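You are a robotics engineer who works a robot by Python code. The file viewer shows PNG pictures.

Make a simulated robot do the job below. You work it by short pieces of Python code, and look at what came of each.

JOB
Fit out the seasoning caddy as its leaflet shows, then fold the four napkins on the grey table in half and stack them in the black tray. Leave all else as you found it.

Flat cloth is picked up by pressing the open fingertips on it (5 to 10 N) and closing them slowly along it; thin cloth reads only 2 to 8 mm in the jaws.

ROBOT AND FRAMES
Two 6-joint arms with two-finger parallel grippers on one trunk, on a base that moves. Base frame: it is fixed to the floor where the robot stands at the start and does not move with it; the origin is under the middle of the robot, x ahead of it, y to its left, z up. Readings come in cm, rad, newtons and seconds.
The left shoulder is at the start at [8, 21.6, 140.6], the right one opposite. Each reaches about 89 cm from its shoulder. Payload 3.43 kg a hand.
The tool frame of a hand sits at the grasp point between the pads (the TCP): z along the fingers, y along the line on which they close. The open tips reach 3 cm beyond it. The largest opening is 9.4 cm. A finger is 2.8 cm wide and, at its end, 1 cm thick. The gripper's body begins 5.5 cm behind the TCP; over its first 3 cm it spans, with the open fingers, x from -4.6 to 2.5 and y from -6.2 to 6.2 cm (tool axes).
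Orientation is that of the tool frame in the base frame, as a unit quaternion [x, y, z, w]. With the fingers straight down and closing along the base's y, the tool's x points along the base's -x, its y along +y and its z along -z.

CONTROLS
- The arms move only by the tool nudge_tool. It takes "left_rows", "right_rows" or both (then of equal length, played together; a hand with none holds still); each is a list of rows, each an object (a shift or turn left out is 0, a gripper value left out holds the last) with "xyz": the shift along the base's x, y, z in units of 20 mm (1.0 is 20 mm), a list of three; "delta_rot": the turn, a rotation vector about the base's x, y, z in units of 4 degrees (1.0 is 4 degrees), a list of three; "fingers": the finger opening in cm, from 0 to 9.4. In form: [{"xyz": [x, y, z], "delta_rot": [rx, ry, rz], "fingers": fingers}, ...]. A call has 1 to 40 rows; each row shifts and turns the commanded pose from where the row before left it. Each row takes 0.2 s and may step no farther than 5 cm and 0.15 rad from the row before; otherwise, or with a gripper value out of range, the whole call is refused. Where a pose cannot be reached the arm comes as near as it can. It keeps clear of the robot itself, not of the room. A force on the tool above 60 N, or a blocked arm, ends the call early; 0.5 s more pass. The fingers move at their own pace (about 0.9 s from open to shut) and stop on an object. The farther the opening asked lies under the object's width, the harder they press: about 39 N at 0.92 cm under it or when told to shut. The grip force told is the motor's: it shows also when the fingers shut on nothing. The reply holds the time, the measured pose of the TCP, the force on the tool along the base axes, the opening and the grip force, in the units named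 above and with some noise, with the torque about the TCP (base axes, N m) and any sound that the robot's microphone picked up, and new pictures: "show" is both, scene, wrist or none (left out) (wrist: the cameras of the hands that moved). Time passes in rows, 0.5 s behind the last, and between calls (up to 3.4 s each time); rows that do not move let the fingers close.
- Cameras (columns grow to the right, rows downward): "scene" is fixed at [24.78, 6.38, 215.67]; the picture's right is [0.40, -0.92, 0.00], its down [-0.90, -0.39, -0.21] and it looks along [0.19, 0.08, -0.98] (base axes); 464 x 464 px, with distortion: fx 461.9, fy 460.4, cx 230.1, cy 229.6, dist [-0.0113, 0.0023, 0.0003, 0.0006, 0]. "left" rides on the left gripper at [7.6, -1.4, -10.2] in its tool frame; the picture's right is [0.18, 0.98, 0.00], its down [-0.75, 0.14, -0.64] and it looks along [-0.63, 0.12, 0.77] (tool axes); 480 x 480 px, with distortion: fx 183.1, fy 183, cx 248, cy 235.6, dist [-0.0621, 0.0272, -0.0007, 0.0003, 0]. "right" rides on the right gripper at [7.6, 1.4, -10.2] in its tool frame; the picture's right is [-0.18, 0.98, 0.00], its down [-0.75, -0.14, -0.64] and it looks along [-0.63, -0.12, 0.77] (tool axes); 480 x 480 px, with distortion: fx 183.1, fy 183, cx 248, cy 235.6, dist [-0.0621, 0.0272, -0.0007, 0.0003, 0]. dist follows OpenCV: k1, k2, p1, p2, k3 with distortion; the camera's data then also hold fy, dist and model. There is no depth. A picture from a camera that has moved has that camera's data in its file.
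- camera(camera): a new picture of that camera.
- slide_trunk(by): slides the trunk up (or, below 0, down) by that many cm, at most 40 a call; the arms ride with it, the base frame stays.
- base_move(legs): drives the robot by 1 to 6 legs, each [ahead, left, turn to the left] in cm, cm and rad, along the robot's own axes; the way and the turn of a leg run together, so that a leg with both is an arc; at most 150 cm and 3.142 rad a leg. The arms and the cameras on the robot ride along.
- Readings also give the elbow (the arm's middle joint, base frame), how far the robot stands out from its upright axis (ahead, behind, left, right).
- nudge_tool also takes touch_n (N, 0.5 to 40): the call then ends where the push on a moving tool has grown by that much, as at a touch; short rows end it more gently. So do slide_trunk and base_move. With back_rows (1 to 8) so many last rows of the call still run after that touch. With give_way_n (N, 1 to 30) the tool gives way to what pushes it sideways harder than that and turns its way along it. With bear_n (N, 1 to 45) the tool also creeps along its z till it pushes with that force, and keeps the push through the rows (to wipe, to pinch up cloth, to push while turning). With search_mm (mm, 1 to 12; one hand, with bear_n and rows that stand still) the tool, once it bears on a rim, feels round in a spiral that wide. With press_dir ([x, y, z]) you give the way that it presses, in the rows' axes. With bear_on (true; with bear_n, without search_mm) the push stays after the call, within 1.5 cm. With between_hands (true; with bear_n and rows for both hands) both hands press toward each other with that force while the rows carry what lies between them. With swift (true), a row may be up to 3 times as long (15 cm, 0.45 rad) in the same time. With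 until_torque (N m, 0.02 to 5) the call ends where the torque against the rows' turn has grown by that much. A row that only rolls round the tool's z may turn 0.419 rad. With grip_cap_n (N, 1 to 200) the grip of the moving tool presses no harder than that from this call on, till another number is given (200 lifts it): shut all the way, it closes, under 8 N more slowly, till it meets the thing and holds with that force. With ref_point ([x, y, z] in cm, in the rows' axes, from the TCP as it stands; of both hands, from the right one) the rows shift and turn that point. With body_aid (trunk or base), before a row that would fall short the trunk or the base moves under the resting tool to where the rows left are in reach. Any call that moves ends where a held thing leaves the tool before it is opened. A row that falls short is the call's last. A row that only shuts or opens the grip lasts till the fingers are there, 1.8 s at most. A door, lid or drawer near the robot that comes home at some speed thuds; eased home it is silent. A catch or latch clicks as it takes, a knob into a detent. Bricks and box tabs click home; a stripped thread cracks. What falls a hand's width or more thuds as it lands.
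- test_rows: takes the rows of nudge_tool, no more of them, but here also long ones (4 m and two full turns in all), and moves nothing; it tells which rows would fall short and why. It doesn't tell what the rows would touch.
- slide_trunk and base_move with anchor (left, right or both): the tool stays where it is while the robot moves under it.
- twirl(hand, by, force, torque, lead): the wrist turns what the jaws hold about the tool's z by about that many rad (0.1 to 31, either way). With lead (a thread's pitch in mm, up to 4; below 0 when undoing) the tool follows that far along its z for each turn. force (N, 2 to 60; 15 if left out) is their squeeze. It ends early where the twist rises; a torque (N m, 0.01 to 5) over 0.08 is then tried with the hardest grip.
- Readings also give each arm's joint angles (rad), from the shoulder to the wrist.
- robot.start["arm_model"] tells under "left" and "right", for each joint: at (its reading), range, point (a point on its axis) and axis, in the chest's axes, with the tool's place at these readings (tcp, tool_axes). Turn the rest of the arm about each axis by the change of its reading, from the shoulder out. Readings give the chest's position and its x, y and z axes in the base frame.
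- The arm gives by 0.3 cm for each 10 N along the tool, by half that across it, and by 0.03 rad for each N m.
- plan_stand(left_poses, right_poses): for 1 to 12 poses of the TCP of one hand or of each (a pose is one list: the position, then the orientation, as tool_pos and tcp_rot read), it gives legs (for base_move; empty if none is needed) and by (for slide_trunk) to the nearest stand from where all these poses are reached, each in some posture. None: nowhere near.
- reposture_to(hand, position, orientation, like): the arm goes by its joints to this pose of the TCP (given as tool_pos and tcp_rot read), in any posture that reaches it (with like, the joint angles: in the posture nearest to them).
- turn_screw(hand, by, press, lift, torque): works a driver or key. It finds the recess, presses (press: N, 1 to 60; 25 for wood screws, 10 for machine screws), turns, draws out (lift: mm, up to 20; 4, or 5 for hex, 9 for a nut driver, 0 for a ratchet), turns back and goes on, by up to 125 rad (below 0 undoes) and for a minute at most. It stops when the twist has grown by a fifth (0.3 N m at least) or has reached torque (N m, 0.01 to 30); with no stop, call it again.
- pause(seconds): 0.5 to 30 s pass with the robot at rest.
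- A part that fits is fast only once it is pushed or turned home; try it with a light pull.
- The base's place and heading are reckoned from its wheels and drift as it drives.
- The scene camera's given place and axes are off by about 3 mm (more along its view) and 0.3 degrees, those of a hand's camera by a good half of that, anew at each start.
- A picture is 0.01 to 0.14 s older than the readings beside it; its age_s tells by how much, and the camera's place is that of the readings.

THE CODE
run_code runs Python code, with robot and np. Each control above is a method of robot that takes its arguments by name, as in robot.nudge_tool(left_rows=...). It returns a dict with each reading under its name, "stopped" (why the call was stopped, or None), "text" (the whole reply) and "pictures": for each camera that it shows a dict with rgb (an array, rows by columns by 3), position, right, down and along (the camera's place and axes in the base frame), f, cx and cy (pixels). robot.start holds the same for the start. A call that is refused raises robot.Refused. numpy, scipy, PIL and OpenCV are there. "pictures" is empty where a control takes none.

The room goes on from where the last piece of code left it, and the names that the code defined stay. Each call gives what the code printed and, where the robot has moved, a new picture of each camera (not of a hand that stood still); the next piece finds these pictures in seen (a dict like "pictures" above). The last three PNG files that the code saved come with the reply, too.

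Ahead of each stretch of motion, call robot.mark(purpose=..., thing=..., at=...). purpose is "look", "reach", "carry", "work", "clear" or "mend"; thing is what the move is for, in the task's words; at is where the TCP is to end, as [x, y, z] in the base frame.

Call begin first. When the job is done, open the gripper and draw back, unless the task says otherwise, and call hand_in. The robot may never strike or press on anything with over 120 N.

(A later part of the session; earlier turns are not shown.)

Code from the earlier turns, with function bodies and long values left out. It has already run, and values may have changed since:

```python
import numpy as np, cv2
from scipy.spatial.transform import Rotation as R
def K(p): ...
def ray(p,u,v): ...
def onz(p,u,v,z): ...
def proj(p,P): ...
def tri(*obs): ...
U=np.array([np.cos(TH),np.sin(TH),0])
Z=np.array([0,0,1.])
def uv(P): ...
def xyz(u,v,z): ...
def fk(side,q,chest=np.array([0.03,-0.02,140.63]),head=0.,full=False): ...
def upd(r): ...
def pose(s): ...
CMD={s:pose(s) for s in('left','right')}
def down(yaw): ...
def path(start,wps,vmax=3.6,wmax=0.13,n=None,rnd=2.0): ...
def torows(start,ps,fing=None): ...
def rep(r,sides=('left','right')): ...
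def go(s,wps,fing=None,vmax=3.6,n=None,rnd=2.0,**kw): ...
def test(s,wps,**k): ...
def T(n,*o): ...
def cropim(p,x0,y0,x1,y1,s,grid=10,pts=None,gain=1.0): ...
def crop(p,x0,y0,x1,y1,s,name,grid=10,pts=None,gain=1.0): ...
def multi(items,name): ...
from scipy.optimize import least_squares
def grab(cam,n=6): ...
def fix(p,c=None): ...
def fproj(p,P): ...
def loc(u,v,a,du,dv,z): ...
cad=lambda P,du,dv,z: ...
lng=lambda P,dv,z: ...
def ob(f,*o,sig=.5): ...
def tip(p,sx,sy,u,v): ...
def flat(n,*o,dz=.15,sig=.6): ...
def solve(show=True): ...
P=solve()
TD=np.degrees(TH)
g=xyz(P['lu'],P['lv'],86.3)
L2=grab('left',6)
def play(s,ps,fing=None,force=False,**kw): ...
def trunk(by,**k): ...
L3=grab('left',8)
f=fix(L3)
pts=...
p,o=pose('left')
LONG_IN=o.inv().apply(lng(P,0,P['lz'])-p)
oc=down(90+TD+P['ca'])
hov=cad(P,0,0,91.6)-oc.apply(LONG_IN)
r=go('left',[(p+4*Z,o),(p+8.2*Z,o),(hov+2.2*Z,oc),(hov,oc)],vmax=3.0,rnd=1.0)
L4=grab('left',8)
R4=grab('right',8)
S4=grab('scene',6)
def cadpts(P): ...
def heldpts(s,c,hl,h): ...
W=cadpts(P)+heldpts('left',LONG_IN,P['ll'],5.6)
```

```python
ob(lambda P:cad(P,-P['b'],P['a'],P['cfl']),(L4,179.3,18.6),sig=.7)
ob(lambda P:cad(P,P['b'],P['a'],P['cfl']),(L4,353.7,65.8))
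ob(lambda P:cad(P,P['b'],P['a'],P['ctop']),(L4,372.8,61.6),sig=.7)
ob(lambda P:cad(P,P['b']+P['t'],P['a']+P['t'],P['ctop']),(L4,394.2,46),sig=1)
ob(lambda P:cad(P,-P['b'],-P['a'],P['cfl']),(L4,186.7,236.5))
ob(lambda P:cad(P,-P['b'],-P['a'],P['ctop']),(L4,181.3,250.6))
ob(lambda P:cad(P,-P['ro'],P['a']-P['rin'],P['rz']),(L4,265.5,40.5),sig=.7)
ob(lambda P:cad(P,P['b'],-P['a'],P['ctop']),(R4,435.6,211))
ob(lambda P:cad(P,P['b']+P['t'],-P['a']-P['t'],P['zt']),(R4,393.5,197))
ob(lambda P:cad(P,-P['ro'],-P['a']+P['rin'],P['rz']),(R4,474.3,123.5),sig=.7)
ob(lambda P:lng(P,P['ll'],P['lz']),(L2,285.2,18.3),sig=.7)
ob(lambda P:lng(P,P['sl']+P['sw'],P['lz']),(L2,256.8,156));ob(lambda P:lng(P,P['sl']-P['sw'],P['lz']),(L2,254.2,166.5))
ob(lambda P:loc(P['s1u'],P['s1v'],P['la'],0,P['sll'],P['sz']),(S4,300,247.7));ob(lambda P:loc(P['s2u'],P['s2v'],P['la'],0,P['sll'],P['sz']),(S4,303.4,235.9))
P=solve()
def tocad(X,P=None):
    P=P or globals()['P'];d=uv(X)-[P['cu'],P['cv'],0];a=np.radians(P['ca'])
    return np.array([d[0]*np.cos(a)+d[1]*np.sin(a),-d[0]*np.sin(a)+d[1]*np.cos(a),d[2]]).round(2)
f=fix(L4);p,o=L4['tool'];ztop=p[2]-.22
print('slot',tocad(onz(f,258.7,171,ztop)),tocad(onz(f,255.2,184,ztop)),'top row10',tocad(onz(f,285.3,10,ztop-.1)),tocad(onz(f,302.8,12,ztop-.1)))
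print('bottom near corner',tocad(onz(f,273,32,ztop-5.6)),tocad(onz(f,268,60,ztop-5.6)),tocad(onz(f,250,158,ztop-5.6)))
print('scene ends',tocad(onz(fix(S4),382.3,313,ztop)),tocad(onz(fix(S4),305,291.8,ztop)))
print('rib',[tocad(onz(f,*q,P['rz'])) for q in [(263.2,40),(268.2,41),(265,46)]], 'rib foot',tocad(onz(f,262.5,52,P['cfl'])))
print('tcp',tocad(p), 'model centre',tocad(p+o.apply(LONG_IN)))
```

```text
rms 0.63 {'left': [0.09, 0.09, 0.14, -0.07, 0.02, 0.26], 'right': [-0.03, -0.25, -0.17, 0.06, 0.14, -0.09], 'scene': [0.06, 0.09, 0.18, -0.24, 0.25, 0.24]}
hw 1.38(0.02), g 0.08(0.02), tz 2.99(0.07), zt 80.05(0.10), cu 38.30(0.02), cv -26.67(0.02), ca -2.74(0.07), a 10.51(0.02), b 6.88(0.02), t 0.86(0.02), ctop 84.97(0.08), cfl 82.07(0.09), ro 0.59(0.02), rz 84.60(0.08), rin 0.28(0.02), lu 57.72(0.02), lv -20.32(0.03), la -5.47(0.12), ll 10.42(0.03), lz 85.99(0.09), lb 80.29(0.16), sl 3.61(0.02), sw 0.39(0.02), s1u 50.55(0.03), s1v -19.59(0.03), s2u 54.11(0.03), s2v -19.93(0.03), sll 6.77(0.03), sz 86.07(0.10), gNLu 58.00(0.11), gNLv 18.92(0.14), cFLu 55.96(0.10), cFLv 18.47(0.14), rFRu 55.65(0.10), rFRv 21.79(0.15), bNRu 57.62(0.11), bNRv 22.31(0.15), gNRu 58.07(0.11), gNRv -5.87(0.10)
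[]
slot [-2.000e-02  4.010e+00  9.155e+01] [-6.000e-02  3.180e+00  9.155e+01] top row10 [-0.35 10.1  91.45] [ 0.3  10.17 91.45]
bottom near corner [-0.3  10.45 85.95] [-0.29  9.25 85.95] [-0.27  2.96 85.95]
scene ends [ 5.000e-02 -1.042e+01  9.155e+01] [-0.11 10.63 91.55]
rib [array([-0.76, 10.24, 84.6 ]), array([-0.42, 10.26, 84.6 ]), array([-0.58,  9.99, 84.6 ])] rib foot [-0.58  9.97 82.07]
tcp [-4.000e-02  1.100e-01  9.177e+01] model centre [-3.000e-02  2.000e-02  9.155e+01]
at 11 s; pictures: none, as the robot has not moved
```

```python
p0,o0=CMD['left']
tg=p0+0.03*U-4.2*Z
robot.mark(purpose='carry',thing='long divider',at=tg.tolist())
r=go('left',[(p0+0.03*U-.5*Z,o0),(tg,o0)],vmax=.45,rnd=0,touch_n=7)
print(r['text'])
L5=grab('left',6)
crop(L5,130,0,400,280,4,'a.png',20,gain=1.3)
```

```text
t 13.4 stopped: stopped in row 9 (left hand): the force on the tool changed by as much as was asked; the commanded pose now lies on the row's line, as far along as the tool got
left uv [ 38.36 -26.26  89.49] err [0.05 0.35 1.87] rot err [-0.01  0.16  0.18] F [-0.7, 6.7, 0.3] T [-0.09, 0.13, 0.07] w 0.78 38.3 q [-0.867, 0.527, 0.0, 1.211, 0.002, -1.74, -0.567]
clock: 13.4
left_tool_pos: [42.4, -19.05, 89.49]
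left_tcp_rot: [0.658, 0.753, -0.001, -0.001]
left_ft_force: [-0.7, 6.7, 0.3]
left_ft_torque: [-0.09, 0.13, 0.07]
left_grip_width: 0.78
left_grip_force: 38.3
left_joint angles: [-0.867, 0.527, 0.0, 1.211, 0.002, -1.74, -0.567]
left_elbow: [21.8, 5.2, 108.4]
right_tool_pos: [45.86, -47.01, 89.94]
right_tcp_rot: [0.0, 1.0, 0.0, 0.0]
right_ft_force: [1.0, -1.2, -0.4]
right_ft_torque: [0.1, 0.13, 0.03]
right_grip_width: 9.38
right_grip_force: 0.0
right_joint angles: [0.593, 0.302, 0.0, 1.576, 0.0, -1.878, -0.593]
right_elbow: [19.9, -29.6, 104.4]
left joints allow a turn about the tool's z of: [2.443, -3.491]
trunk travel left (down, up): [-71.0, 13.0]
robot x, y, heading: [0.05, 0.22, 0.0]
stands out: [51.0, 33.0, 32.0, 53.0]
chest position: [-0.01, 0.13, 137.85]
chest axes: [[1.0, 0.0001, 0.0001], [-0.0001, 1.0, -0.001], [-0.0001, 0.001, 1.0]]
stopped in row 9 (left hand): the force on the tool changed by as much as was asked; the commanded pose now lies on the row's line, as far along as the tool got
at 13 s; pictures: scene, left, a.png
```

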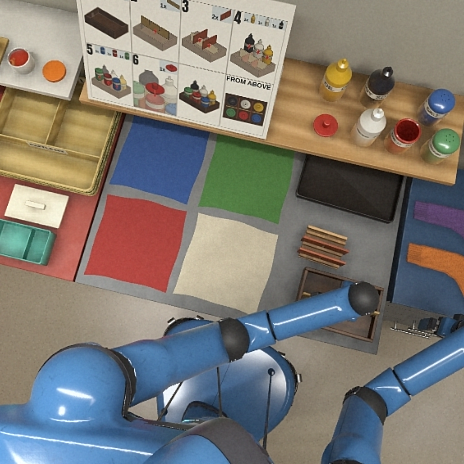

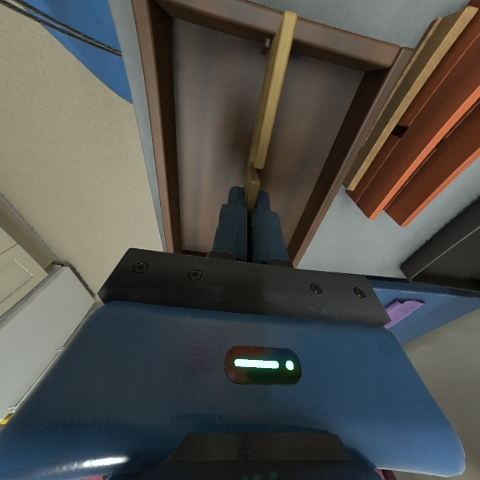

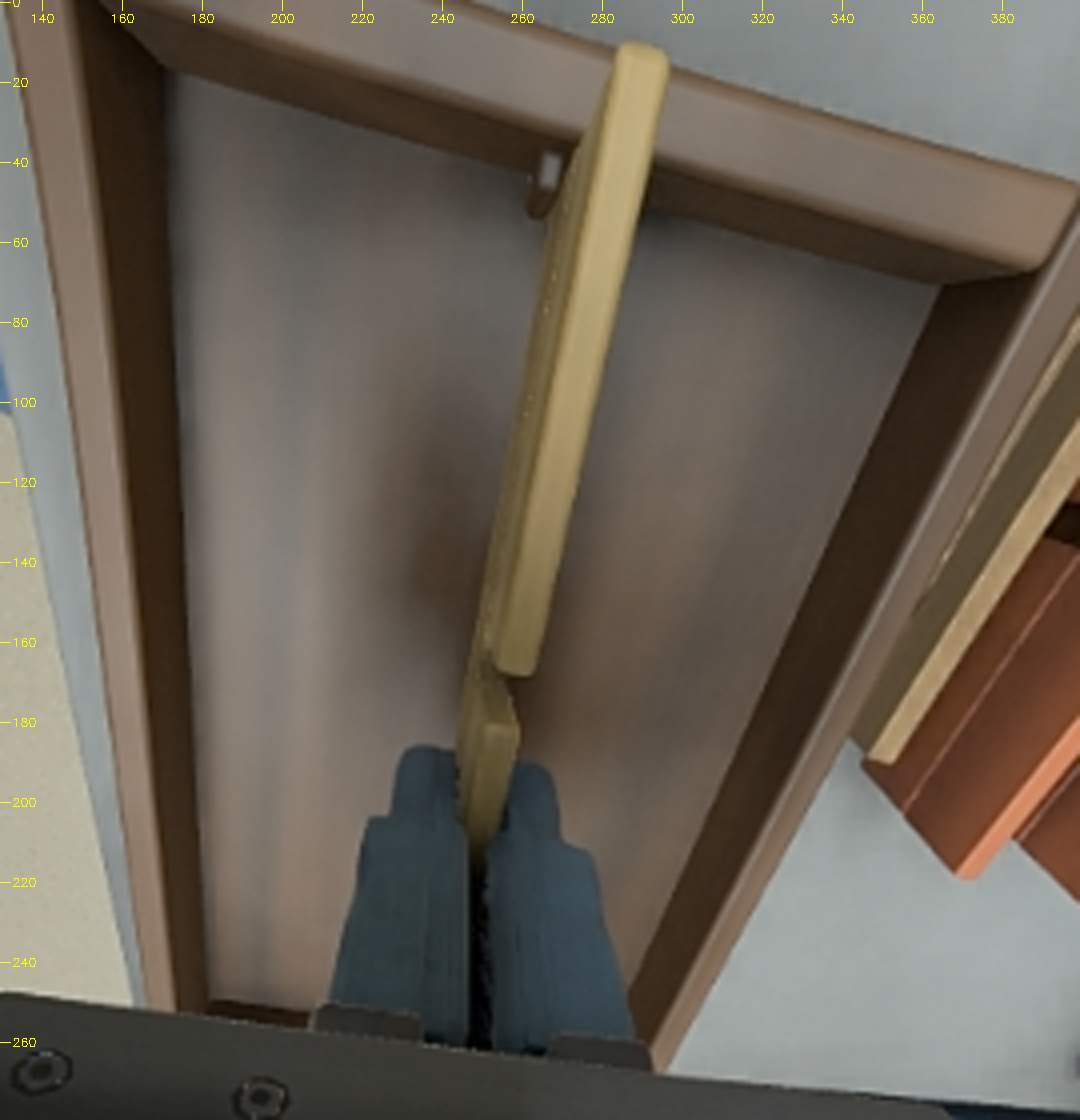

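```python
R5=grab('right',8);S5=grab('scene',10)
multi([(R5,420,80,480,230,7,1.5),(R4,420,80,480,230,7,1.5)],'a.png')
multi([(S5,355,280,395,345,14,1.4),(S4,355,280,395,345,14,1.4)],'b.png')
multi([(L5,250,0,310,70,10,1.4),(L5,230,140,280,210,10,1.4)],'c.png')
f=fix(L5);p,o=L5['tool']
def onplane(f,u,v,p0,n):
    c,d=ray(f,u,v);return c+d*((p0-c)@n)/(d@n)
n=o.apply([0,1,0])
for q in [(290.5,11),(258,168.3),(255,180.7)]: print(tocad(onplane(f,*q,p,n)))
print('caddy corners',tocad(onz(f,170.5,16,P['cfl'])),tocad(onz(f,365,70.5,P['cfl'])),tocad(onz(f,181,249,P['cfl'])))
```

```text
[-1.00e-02  1.07e+01  8.80e+01]
[1.000e-02 4.270e+00 8.875e+01]
[2.000e-02 3.420e+00 8.862e+01]
caddy corners [-6.78 10.43 82.07] [ 6.91 10.52 82.07] [ -7.   -10.52  82.07]
at 13 s; pictures: a.png, b.png, c.png
```

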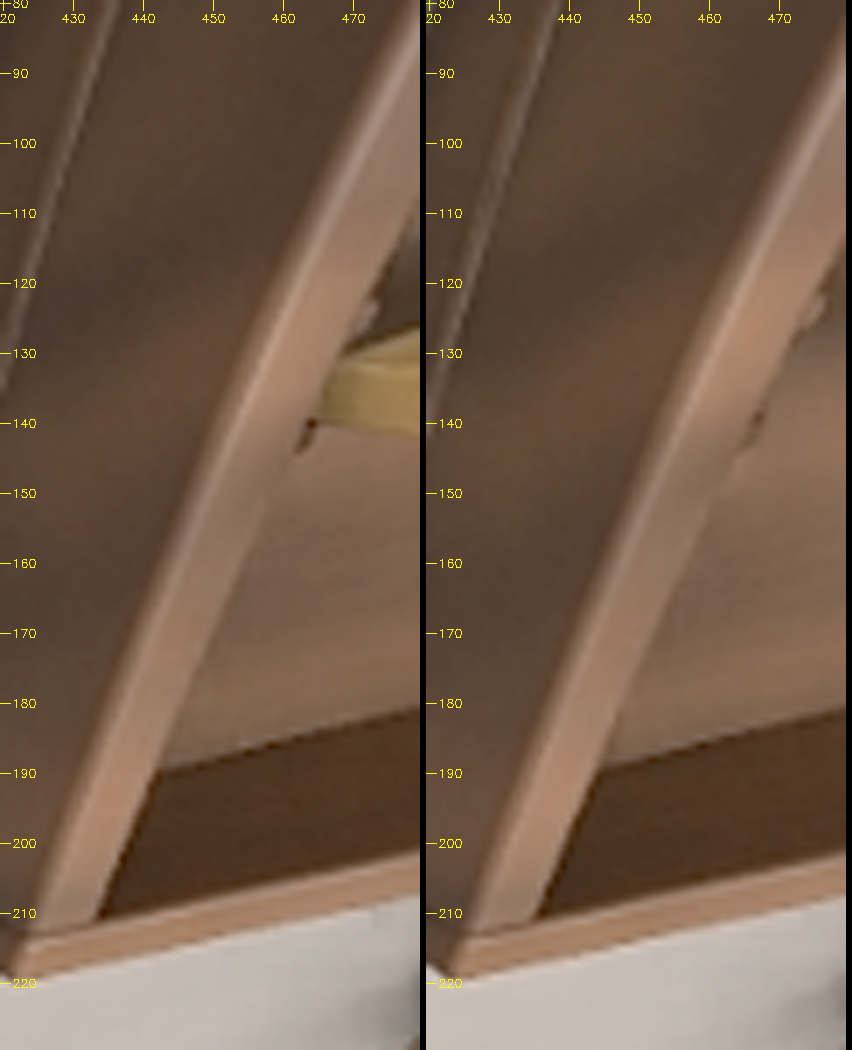

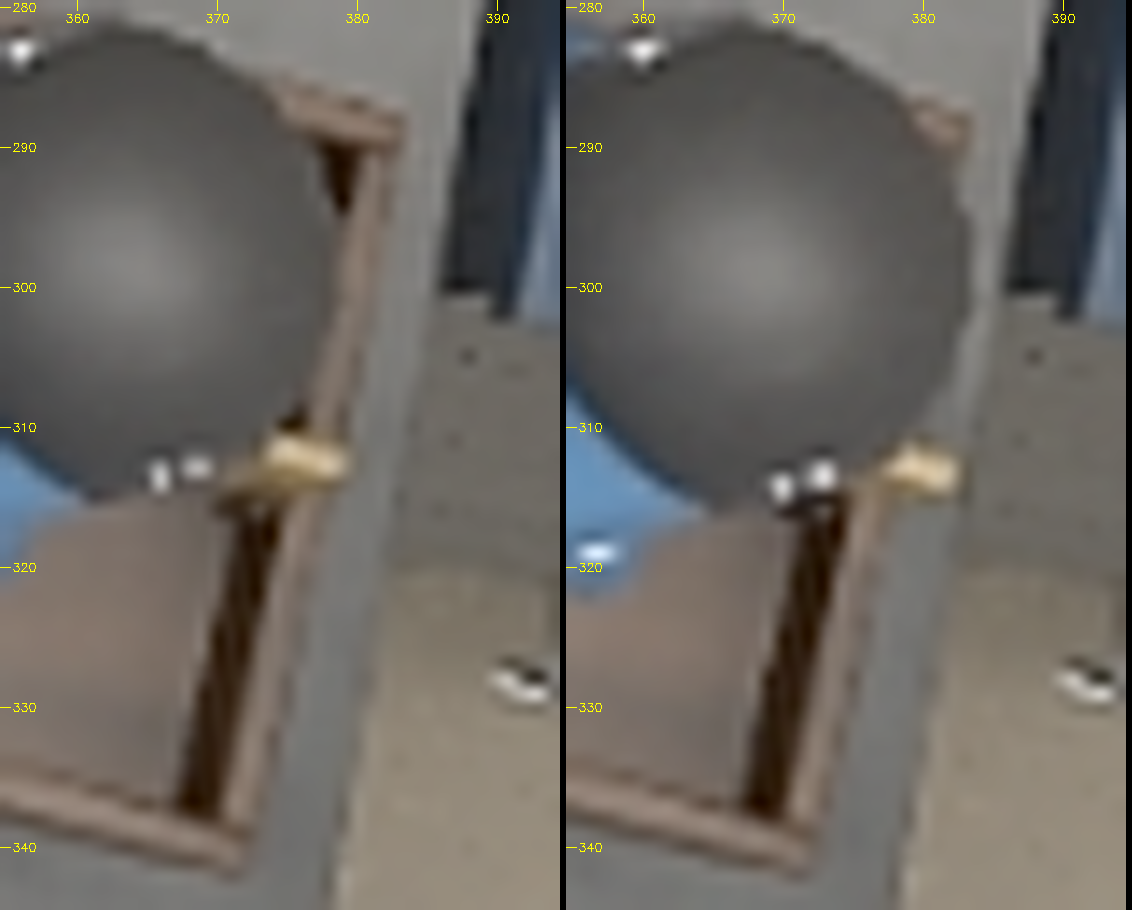

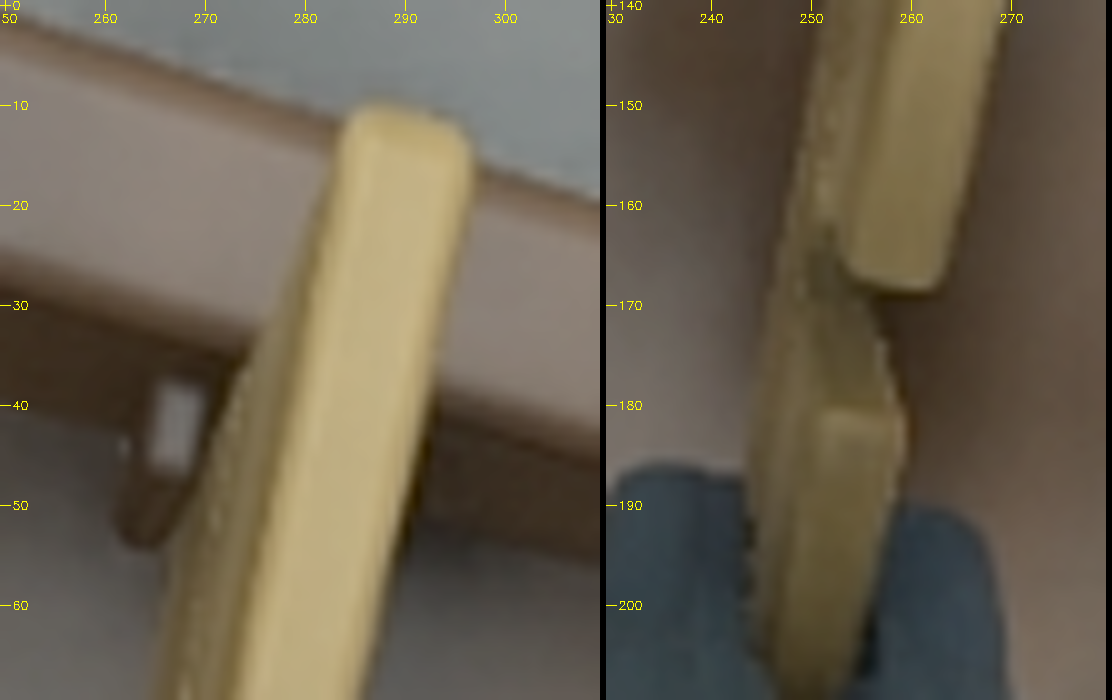

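```python
multi([(R5,450,112,480,155,20,1.6),(R4,450,112,480,155,20,1.6)],'a.png')
f=fix(R5);nv=cad(P,0,1,0)-cad(P,0,0,0);nu=cad(P,1,0,0)-cad(P,0,0,0)
for q in [(467.5,131.5),(464.5,140.3),(479,131),(479,141.5),(479,126.5)]:
    print(q,tocad(onplane(f,*q,cad(P,0,-10.5,0),nv)),tocad(onplane(f,*q,cad(P,0,-10.2,0),nv)))
for q in [(472.7,121.7),(471.5,127),(464.3,140),(462.5,143.7)]: print('rib',q,tocad(onz(f,*q,P['rz'])))
f=fix(R4)
for q in [(475.7,121.5),(474.5,127),(467.5,138.3),(465.3,143.5)]: print('rib4',q,tocad(onz(f,*q,P['rz'])))
print(tocad(onz(fix(S5),379.3,312.7,90.4)))
print(robot.pause(seconds=0.5)['left_ft_force'])
```

```text
(467.5, 131.5) [ -0.25 -10.5   84.85] [ -0.1  -10.2   84.54]
(464.5, 140.3) [  0.33 -10.5   84.94] [  0.5  -10.2   84.63]
(479, 131) [ -0.37 -10.5   85.56] [ -0.22 -10.2   85.27]
(479, 141.5) [  0.24 -10.5   85.9 ] [  0.41 -10.2   85.61]
(479, 126.5) [ -0.63 -10.5   85.42] [ -0.48 -10.2   85.12]
rib (472.7, 121.7) [ -0.75 -10.23  84.6 ]
rib (471.5, 127) [ -0.38 -10.14  84.6 ]
rib (464.3, 140) [  0.48 -10.2   84.6 ]
rib (462.5, 143.7) [  0.75 -10.2   84.6 ]
rib4 (475.7, 121.5) [ -0.72 -10.2   84.6 ]
rib4 (474.5, 127) [ -0.34 -10.1   84.6 ]
rib4 (467.5, 138.3) [  0.39 -10.19  84.6 ]
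rib4 (465.3, 143.5) [  0.76 -10.16  84.6 ]
[ 4.00e-02 -9.99e+00  9.04e+01]
[-0.7, 5.7, 1.1]
at 14 s; pictures: scene, a.png
```

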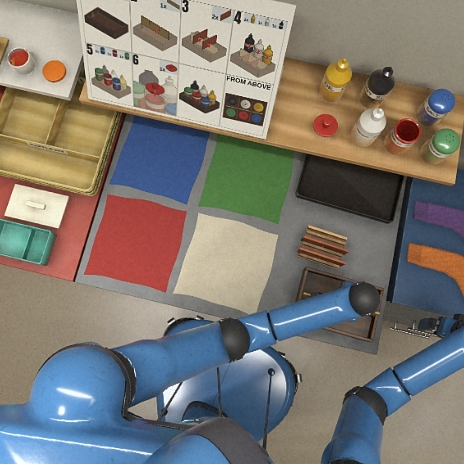

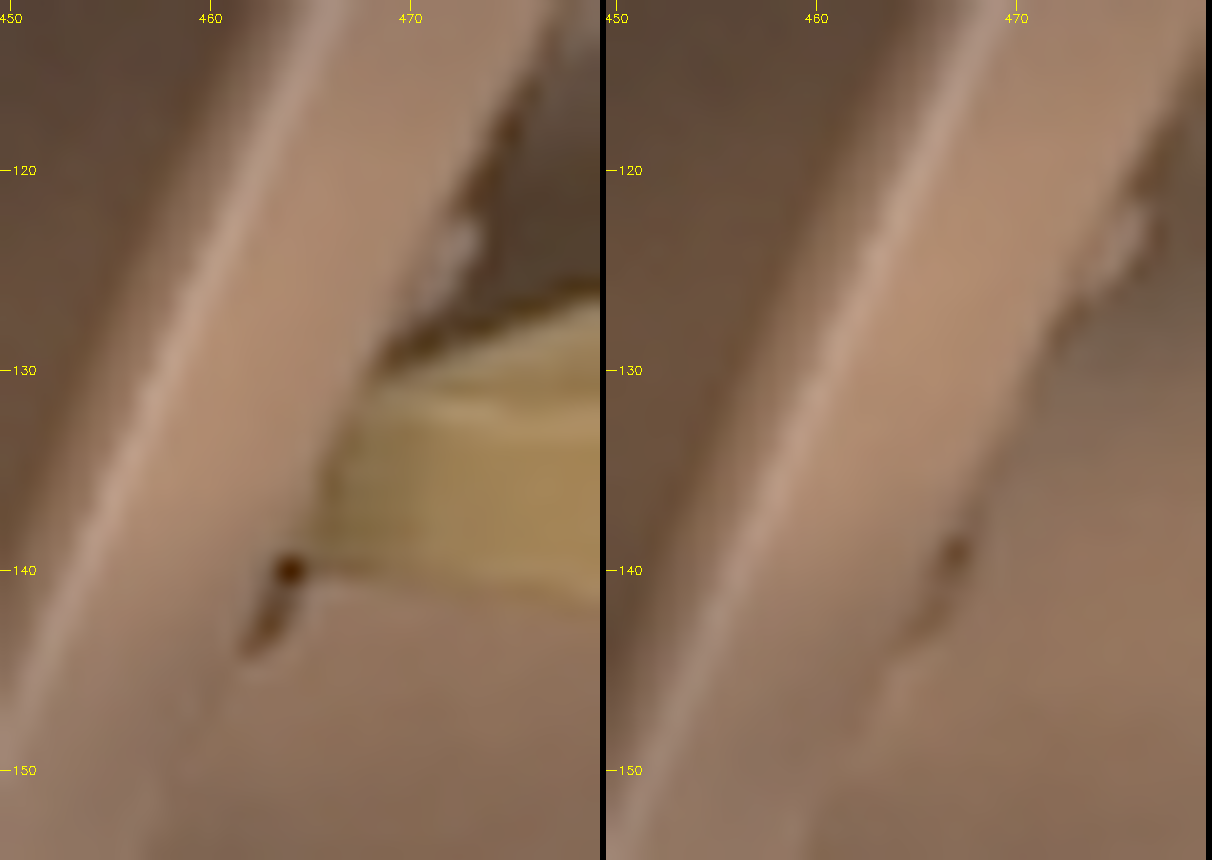

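```python
f=fix(L5);fr=fix(R5);fs=fix(S5)
def dvp(x,s,h,du=0):  # x: centre-top dv,z, tilt (left end low), du ; s along, h below top
    t=np.radians(x[2]);return cad(P,x[3]+du,x[0]+s*np.cos(t)-h*np.sin(t),x[1]-s*np.sin(t)-h*np.cos(t))
p,o=L5['tool']
def res(x):
    piv=tocad(p+o.apply([0,0,1.5]));q=tocad(dvp(x,0.09,1.28))
    return np.r_[fproj(f,dvp(x,P['ll'],0))-[290.7,10.5],fproj(f,dvp(x,P['sl']+P['sw'],0))-[258,168.3],fproj(f,dvp(x,P['sl']-P['sw'],0))-[255,180.7],
      (fproj(fs,dvp(x,-P['ll'],0))-[379.3,312.7])*1.0,(x[3]-0)/.1,(x[1]-89.27)/.2]
r_=least_squares(res,[.5,89.3,6,0],diff_step=1e-3);x=r_.x;print(x.round(2),r_.fun.round(1))
for s in(1,-1): print(tocad(dvp(x,s*P['ll'],0)),tocad(dvp(x,s*P['ll'],5.7)))
print(tocad(p))
```

```text
[ 3.300e-01  8.928e+01  6.490e+00 -1.000e-02] [ 0.2  0.1 -0.2 -0.3  0.1  0.1  0.1  0.2 -0.1  0. ]
[-1.000e-02  1.069e+01  8.810e+01] [-1.000e-02  1.003e+01  8.244e+01]
[-1.000e-02 -1.002e+01  9.046e+01] [-1.000e-02 -1.066e+01  8.479e+01]
[4.000e-02 4.200e-01 8.949e+01]
at 14 s; pictures: none, as the robot has not moved
```

```python
CMD['left']=(p0+0.03*U+(89.49-p0[2])*Z,o0)
def handfor(c,z,t):
    Rr=R.from_rotvec(nu*np.radians(-(t-x[2])))   # left end low = negative turn about u
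    c0=dvp(x,0,0);c1=cad(P,-0.02,c,z)
    return c1+Rr.apply(p-c0),Rr*o0
a=handfor(.51,89.3,6.5);b=handfor(0.02,87.77,0);c=(b[0]-.45*Z,b[1])
print(tocad(CMD['left'][0]),tocad(a[0]),tocad(b[0]),b[1].apply([1,0,0]))
robot.mark(purpose='mend',thing='long divider',at=b[0].tolist())
ps=path(CMD['left'],[a],n=3)+path(a,[b,c],vmax=.3,wmax=.02,rnd=0)
r=play('left',ps,touch_n=14)
print(tocad(pose('left')[0]))
L6=grab('left',6);R6=grab('right',6)
multi([(L6,150,0,400,280,3,1.3),(R6,420,80,480,230,6,1.5)],'a.png')
```

```text
[1.000e-02 6.000e-02 8.949e+01] [2.000e-02 6.000e-01 8.951e+01] [3.000e-02 7.000e-02 8.799e+01] [-0.13015016  0.98502706  0.1130603 ]
t 16.7 stopped: None
left uv [ 38.31 -26.64  87.69] err [-0.02 -0.04  0.15] rot err [ 0.09 -0.02  0.19] F [-0.2, 0.6, 1.7] T [0.02, -0.02, 0.11] w 0.78 39.2 q [-0.895, 0.604, 0.0, 1.019, -0.059, -1.721, -0.548]
[1.000e-02 3.000e-02 8.769e+01]
at 17 s; pictures: scene, left, a.png
```

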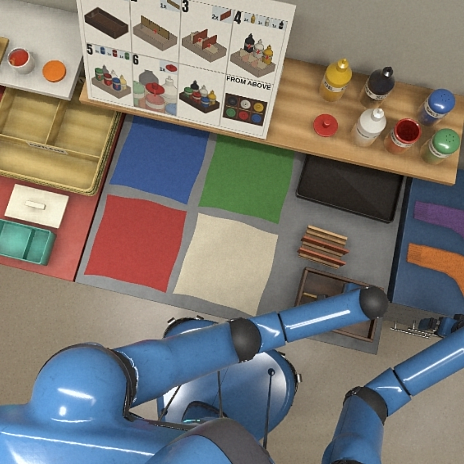

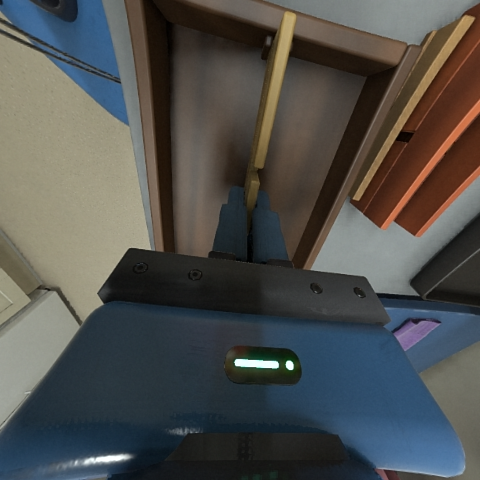

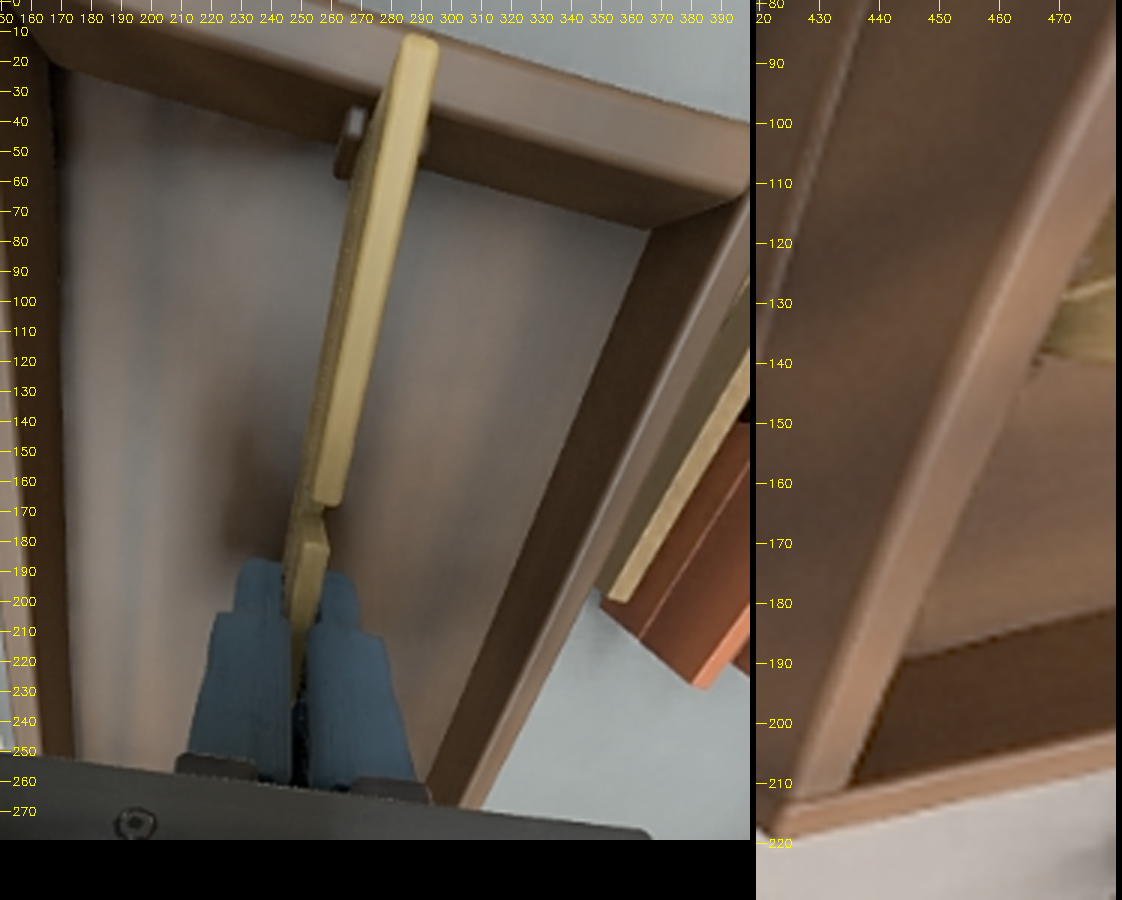

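```python
robot.mark(purpose='work',thing='long divider',at=(CMD['left'][0]-.3*Z).tolist())
pc,oc_=CMD['left']
r=go('left',[(pc-.5*Z,oc_)],n=4,touch_n=9)
print(tocad(pose('left')[0]))
```

```text
t 18.1 stopped: stopped in row 4 (left hand): the force on the tool changed by as much as was asked; the commanded pose now lies on the row's line, as far along as the tool got
left uv [ 38.33 -26.68  87.69] err [ 0.   -0.08  0.65] rot err [-0.08  0.13  0.2 ] F [1.1, -0.6, 1.2] T [-0.06, 0.16, 0.23] w 0.78 38.8 q [-0.894, 0.604, 0.0, 1.019, -0.058, -1.719, -0.548]
[ 3.000e-02 -1.000e-02  8.769e+01]
at 18 s; pictures: scene
```

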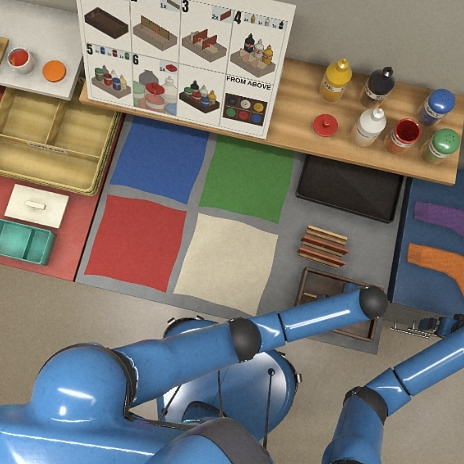

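```python
robot.mark(purpose='clear',thing='long divider',at=(CMD['left'][0]+5*Z).tolist())
r=upd(robot.nudge_tool(left_rows=[{'fingers':2.0}]))
orack=down(90+TD+P['la']+0.2)
OFF=2.3
g=loc(P['s1u'],P['s1v'],P['la'],0,-OFF,86.3)
pc,oc_=CMD['left']
robot.mark(purpose='reach',thing='short divider',at=g.tolist())
r=go('left',[(pc+6*Z,oc),(g+7*Z,orack),(g+3.5*Z,orack),(g,orack)],vmax=2.6,rnd=1.0)
L7=grab('left',6);S7=grab('scene',6)
f=fix(L7)
pts=[fproj(f,loc(P['s1u'],P['s1v'],P['la'],0,P['sll'],P['sz'])),fproj(f,loc(P['s2u'],P['s2v'],P['la'],0,P['sll'],P['sz']))]
print(pts)
crop(L7,130,0,400,280,4,'a.png',20,gain=1.3,pts=pts)
crop(S7,285,260,395,350,8,'b.png',gain=1.3)
```

```text
t 21.8 stopped: None
left uv [ 50.33 -21.72  86.23] err [ 0.    0.16 -0.07] rot err [-0.25  0.07  0.17] F [0.1, -0.5, 0.2] T [0.02, 0.2, 0.03] w 1.97 0.0 q [-0.642, 0.656, 0.0, 0.885, 0.003, -1.539, -0.84]
[array([287.00630468,  53.8238423 ]), array([365.49116263,  75.56317216])]
at 22 s; pictures: scene, left, a.png, b.png
```

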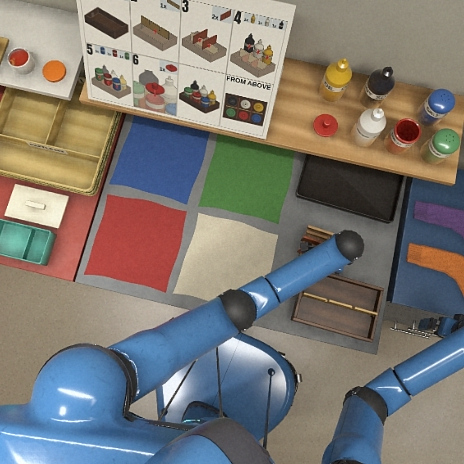

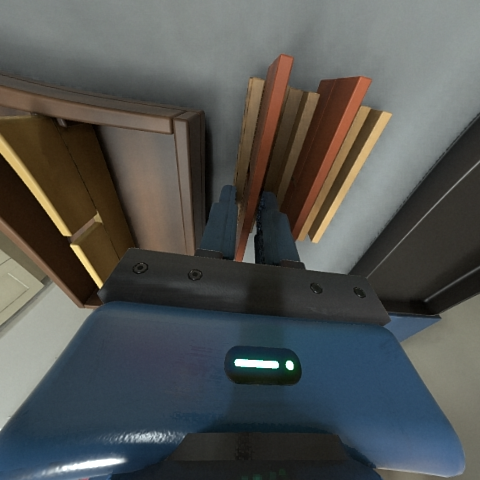

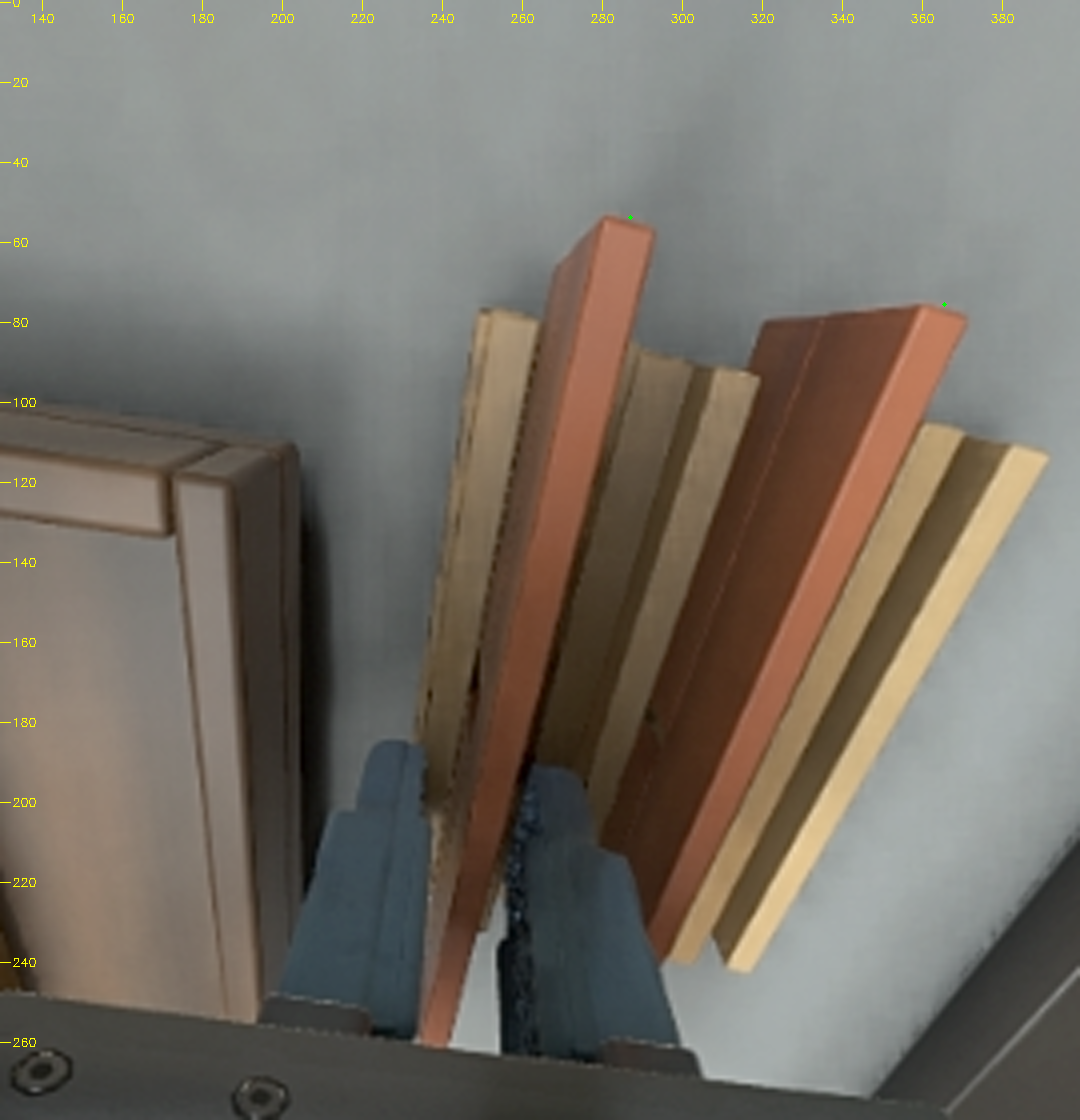

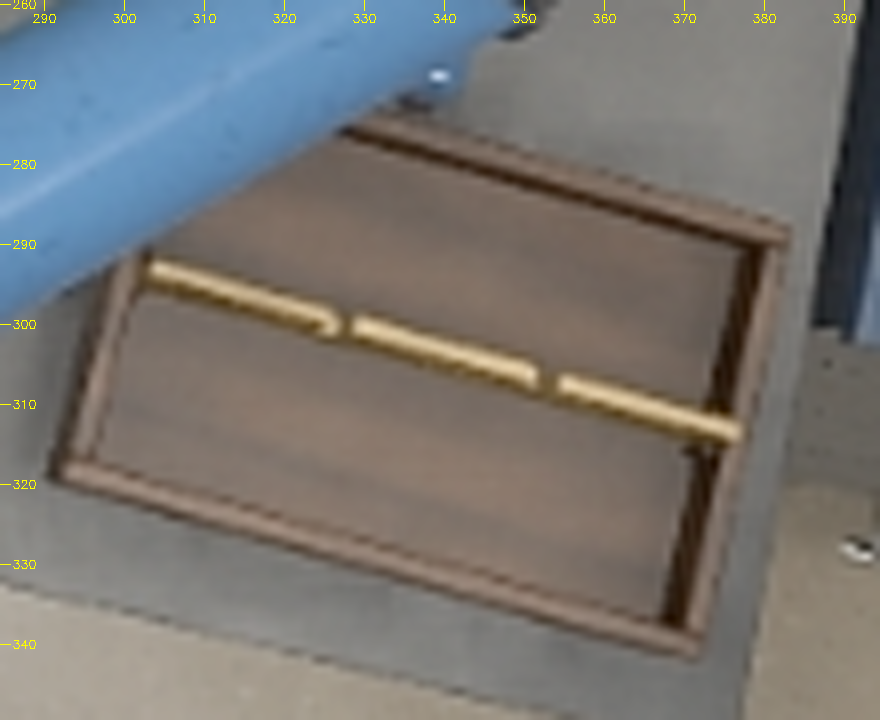

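```python
r=upd(robot.nudge_tool(left_rows=[{'fingers':0.0}]));rep(r,('left',))
p,o=pose('left')
S_IN=o.inv().apply(loc(P['s1u'],P['s1v'],P['la'],0,-0.04,P['sz'])-p);print(S_IN.round(2));S_IN[1]=0
oS=down(180+TD+P['ca'])
hov=cad(P,0,-P['sl'],94.0)-oS.apply(S_IN)
pc,oc_=CMD['left']
robot.mark(purpose='carry',thing='short divider',at=(hov-6.5*Z).tolist())
r=go('left',[(pc+4*Z,oc_),(pc+9.7*Z,oc_),(hov+1.8*Z,oS),(hov,oS)],vmax=3.0,rnd=1.0)
L8=grab('left',8);S8=grab('scene',6)
LT=87.5
W=cadpts(P)+heldpts('left',S_IN,P['sll'],5.55)+[cad(P,0,s*P['sl']+k*P['sw'],LT) for s in(1,-1) for k in(1,-1)]
crop(L8,100,0,400,280,4,'a.png',20,gain=1.3,pts=[fproj(fix(L8),x) for x in W])
```

```text
t 22.6 stopped: None
left uv [ 50.36 -21.73  86.2 ] err [ 0.03  0.15 -0.1 ] rot err [-0.25  0.07  0.17] F [-1.5, -1.3, -0.2] T [0.07, -0.08, 0.04] w 0.95 39.4 q [-0.642, 0.656, 0.0, 0.883, 0.003, -1.538, -0.84]
[2.11 0.   0.13]
t 26.9 stopped: None
left uv [ 40.28 -30.29  94.02] err [ 0.05  0.09 -0.11] rot err [ 0.12 -0.11 -0.35] F [-1.0, -0.2, -1.0] T [0.06, 0.01, -0.01] w 0.92 39.4 q [-0.874, 0.684, 0.0, 1.079, -0.002, -1.763, 0.998]
at 27 s; pictures: scene, left, a.png
```

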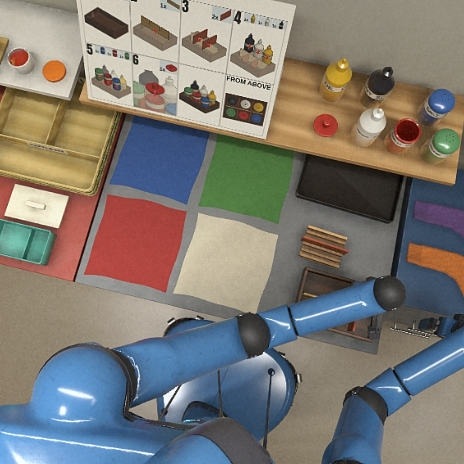

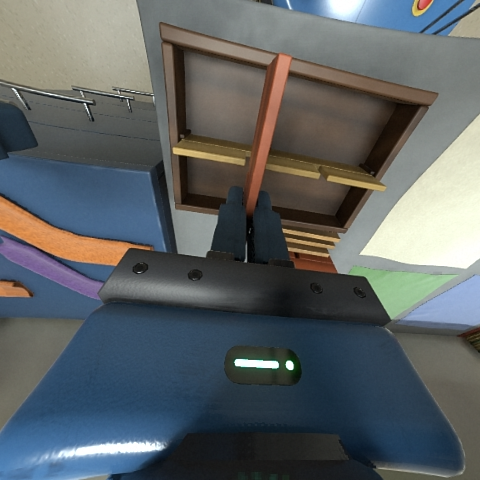

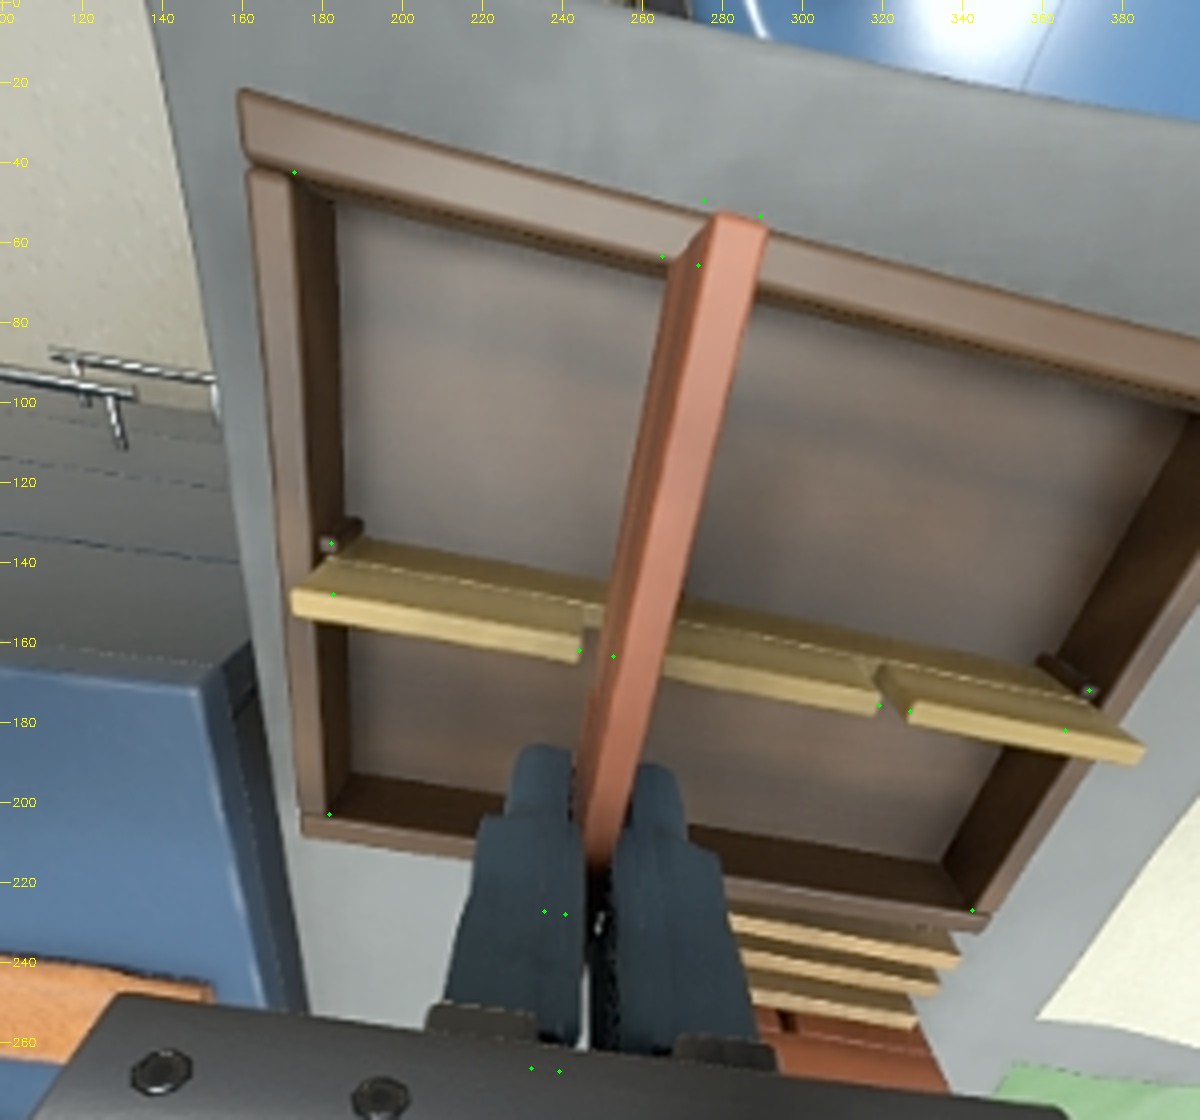

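```python
multi([(L8,255,40,305,90,12,1.3),(L8,230,140,280,225,10,1.3)],'a.png')
multi([(L8,160,30,200,60,10,1.5),(L8,165,120,200,160,10,1.4),(L8,305,160,395,195,7,1.3)],'b.png')
multi([(L7,255,40,305,90,12,1.3),(L7,230,140,280,225,10,1.3)],'c.png')
```

```text
at 27 s; pictures: a.png, b.png, c.png
```

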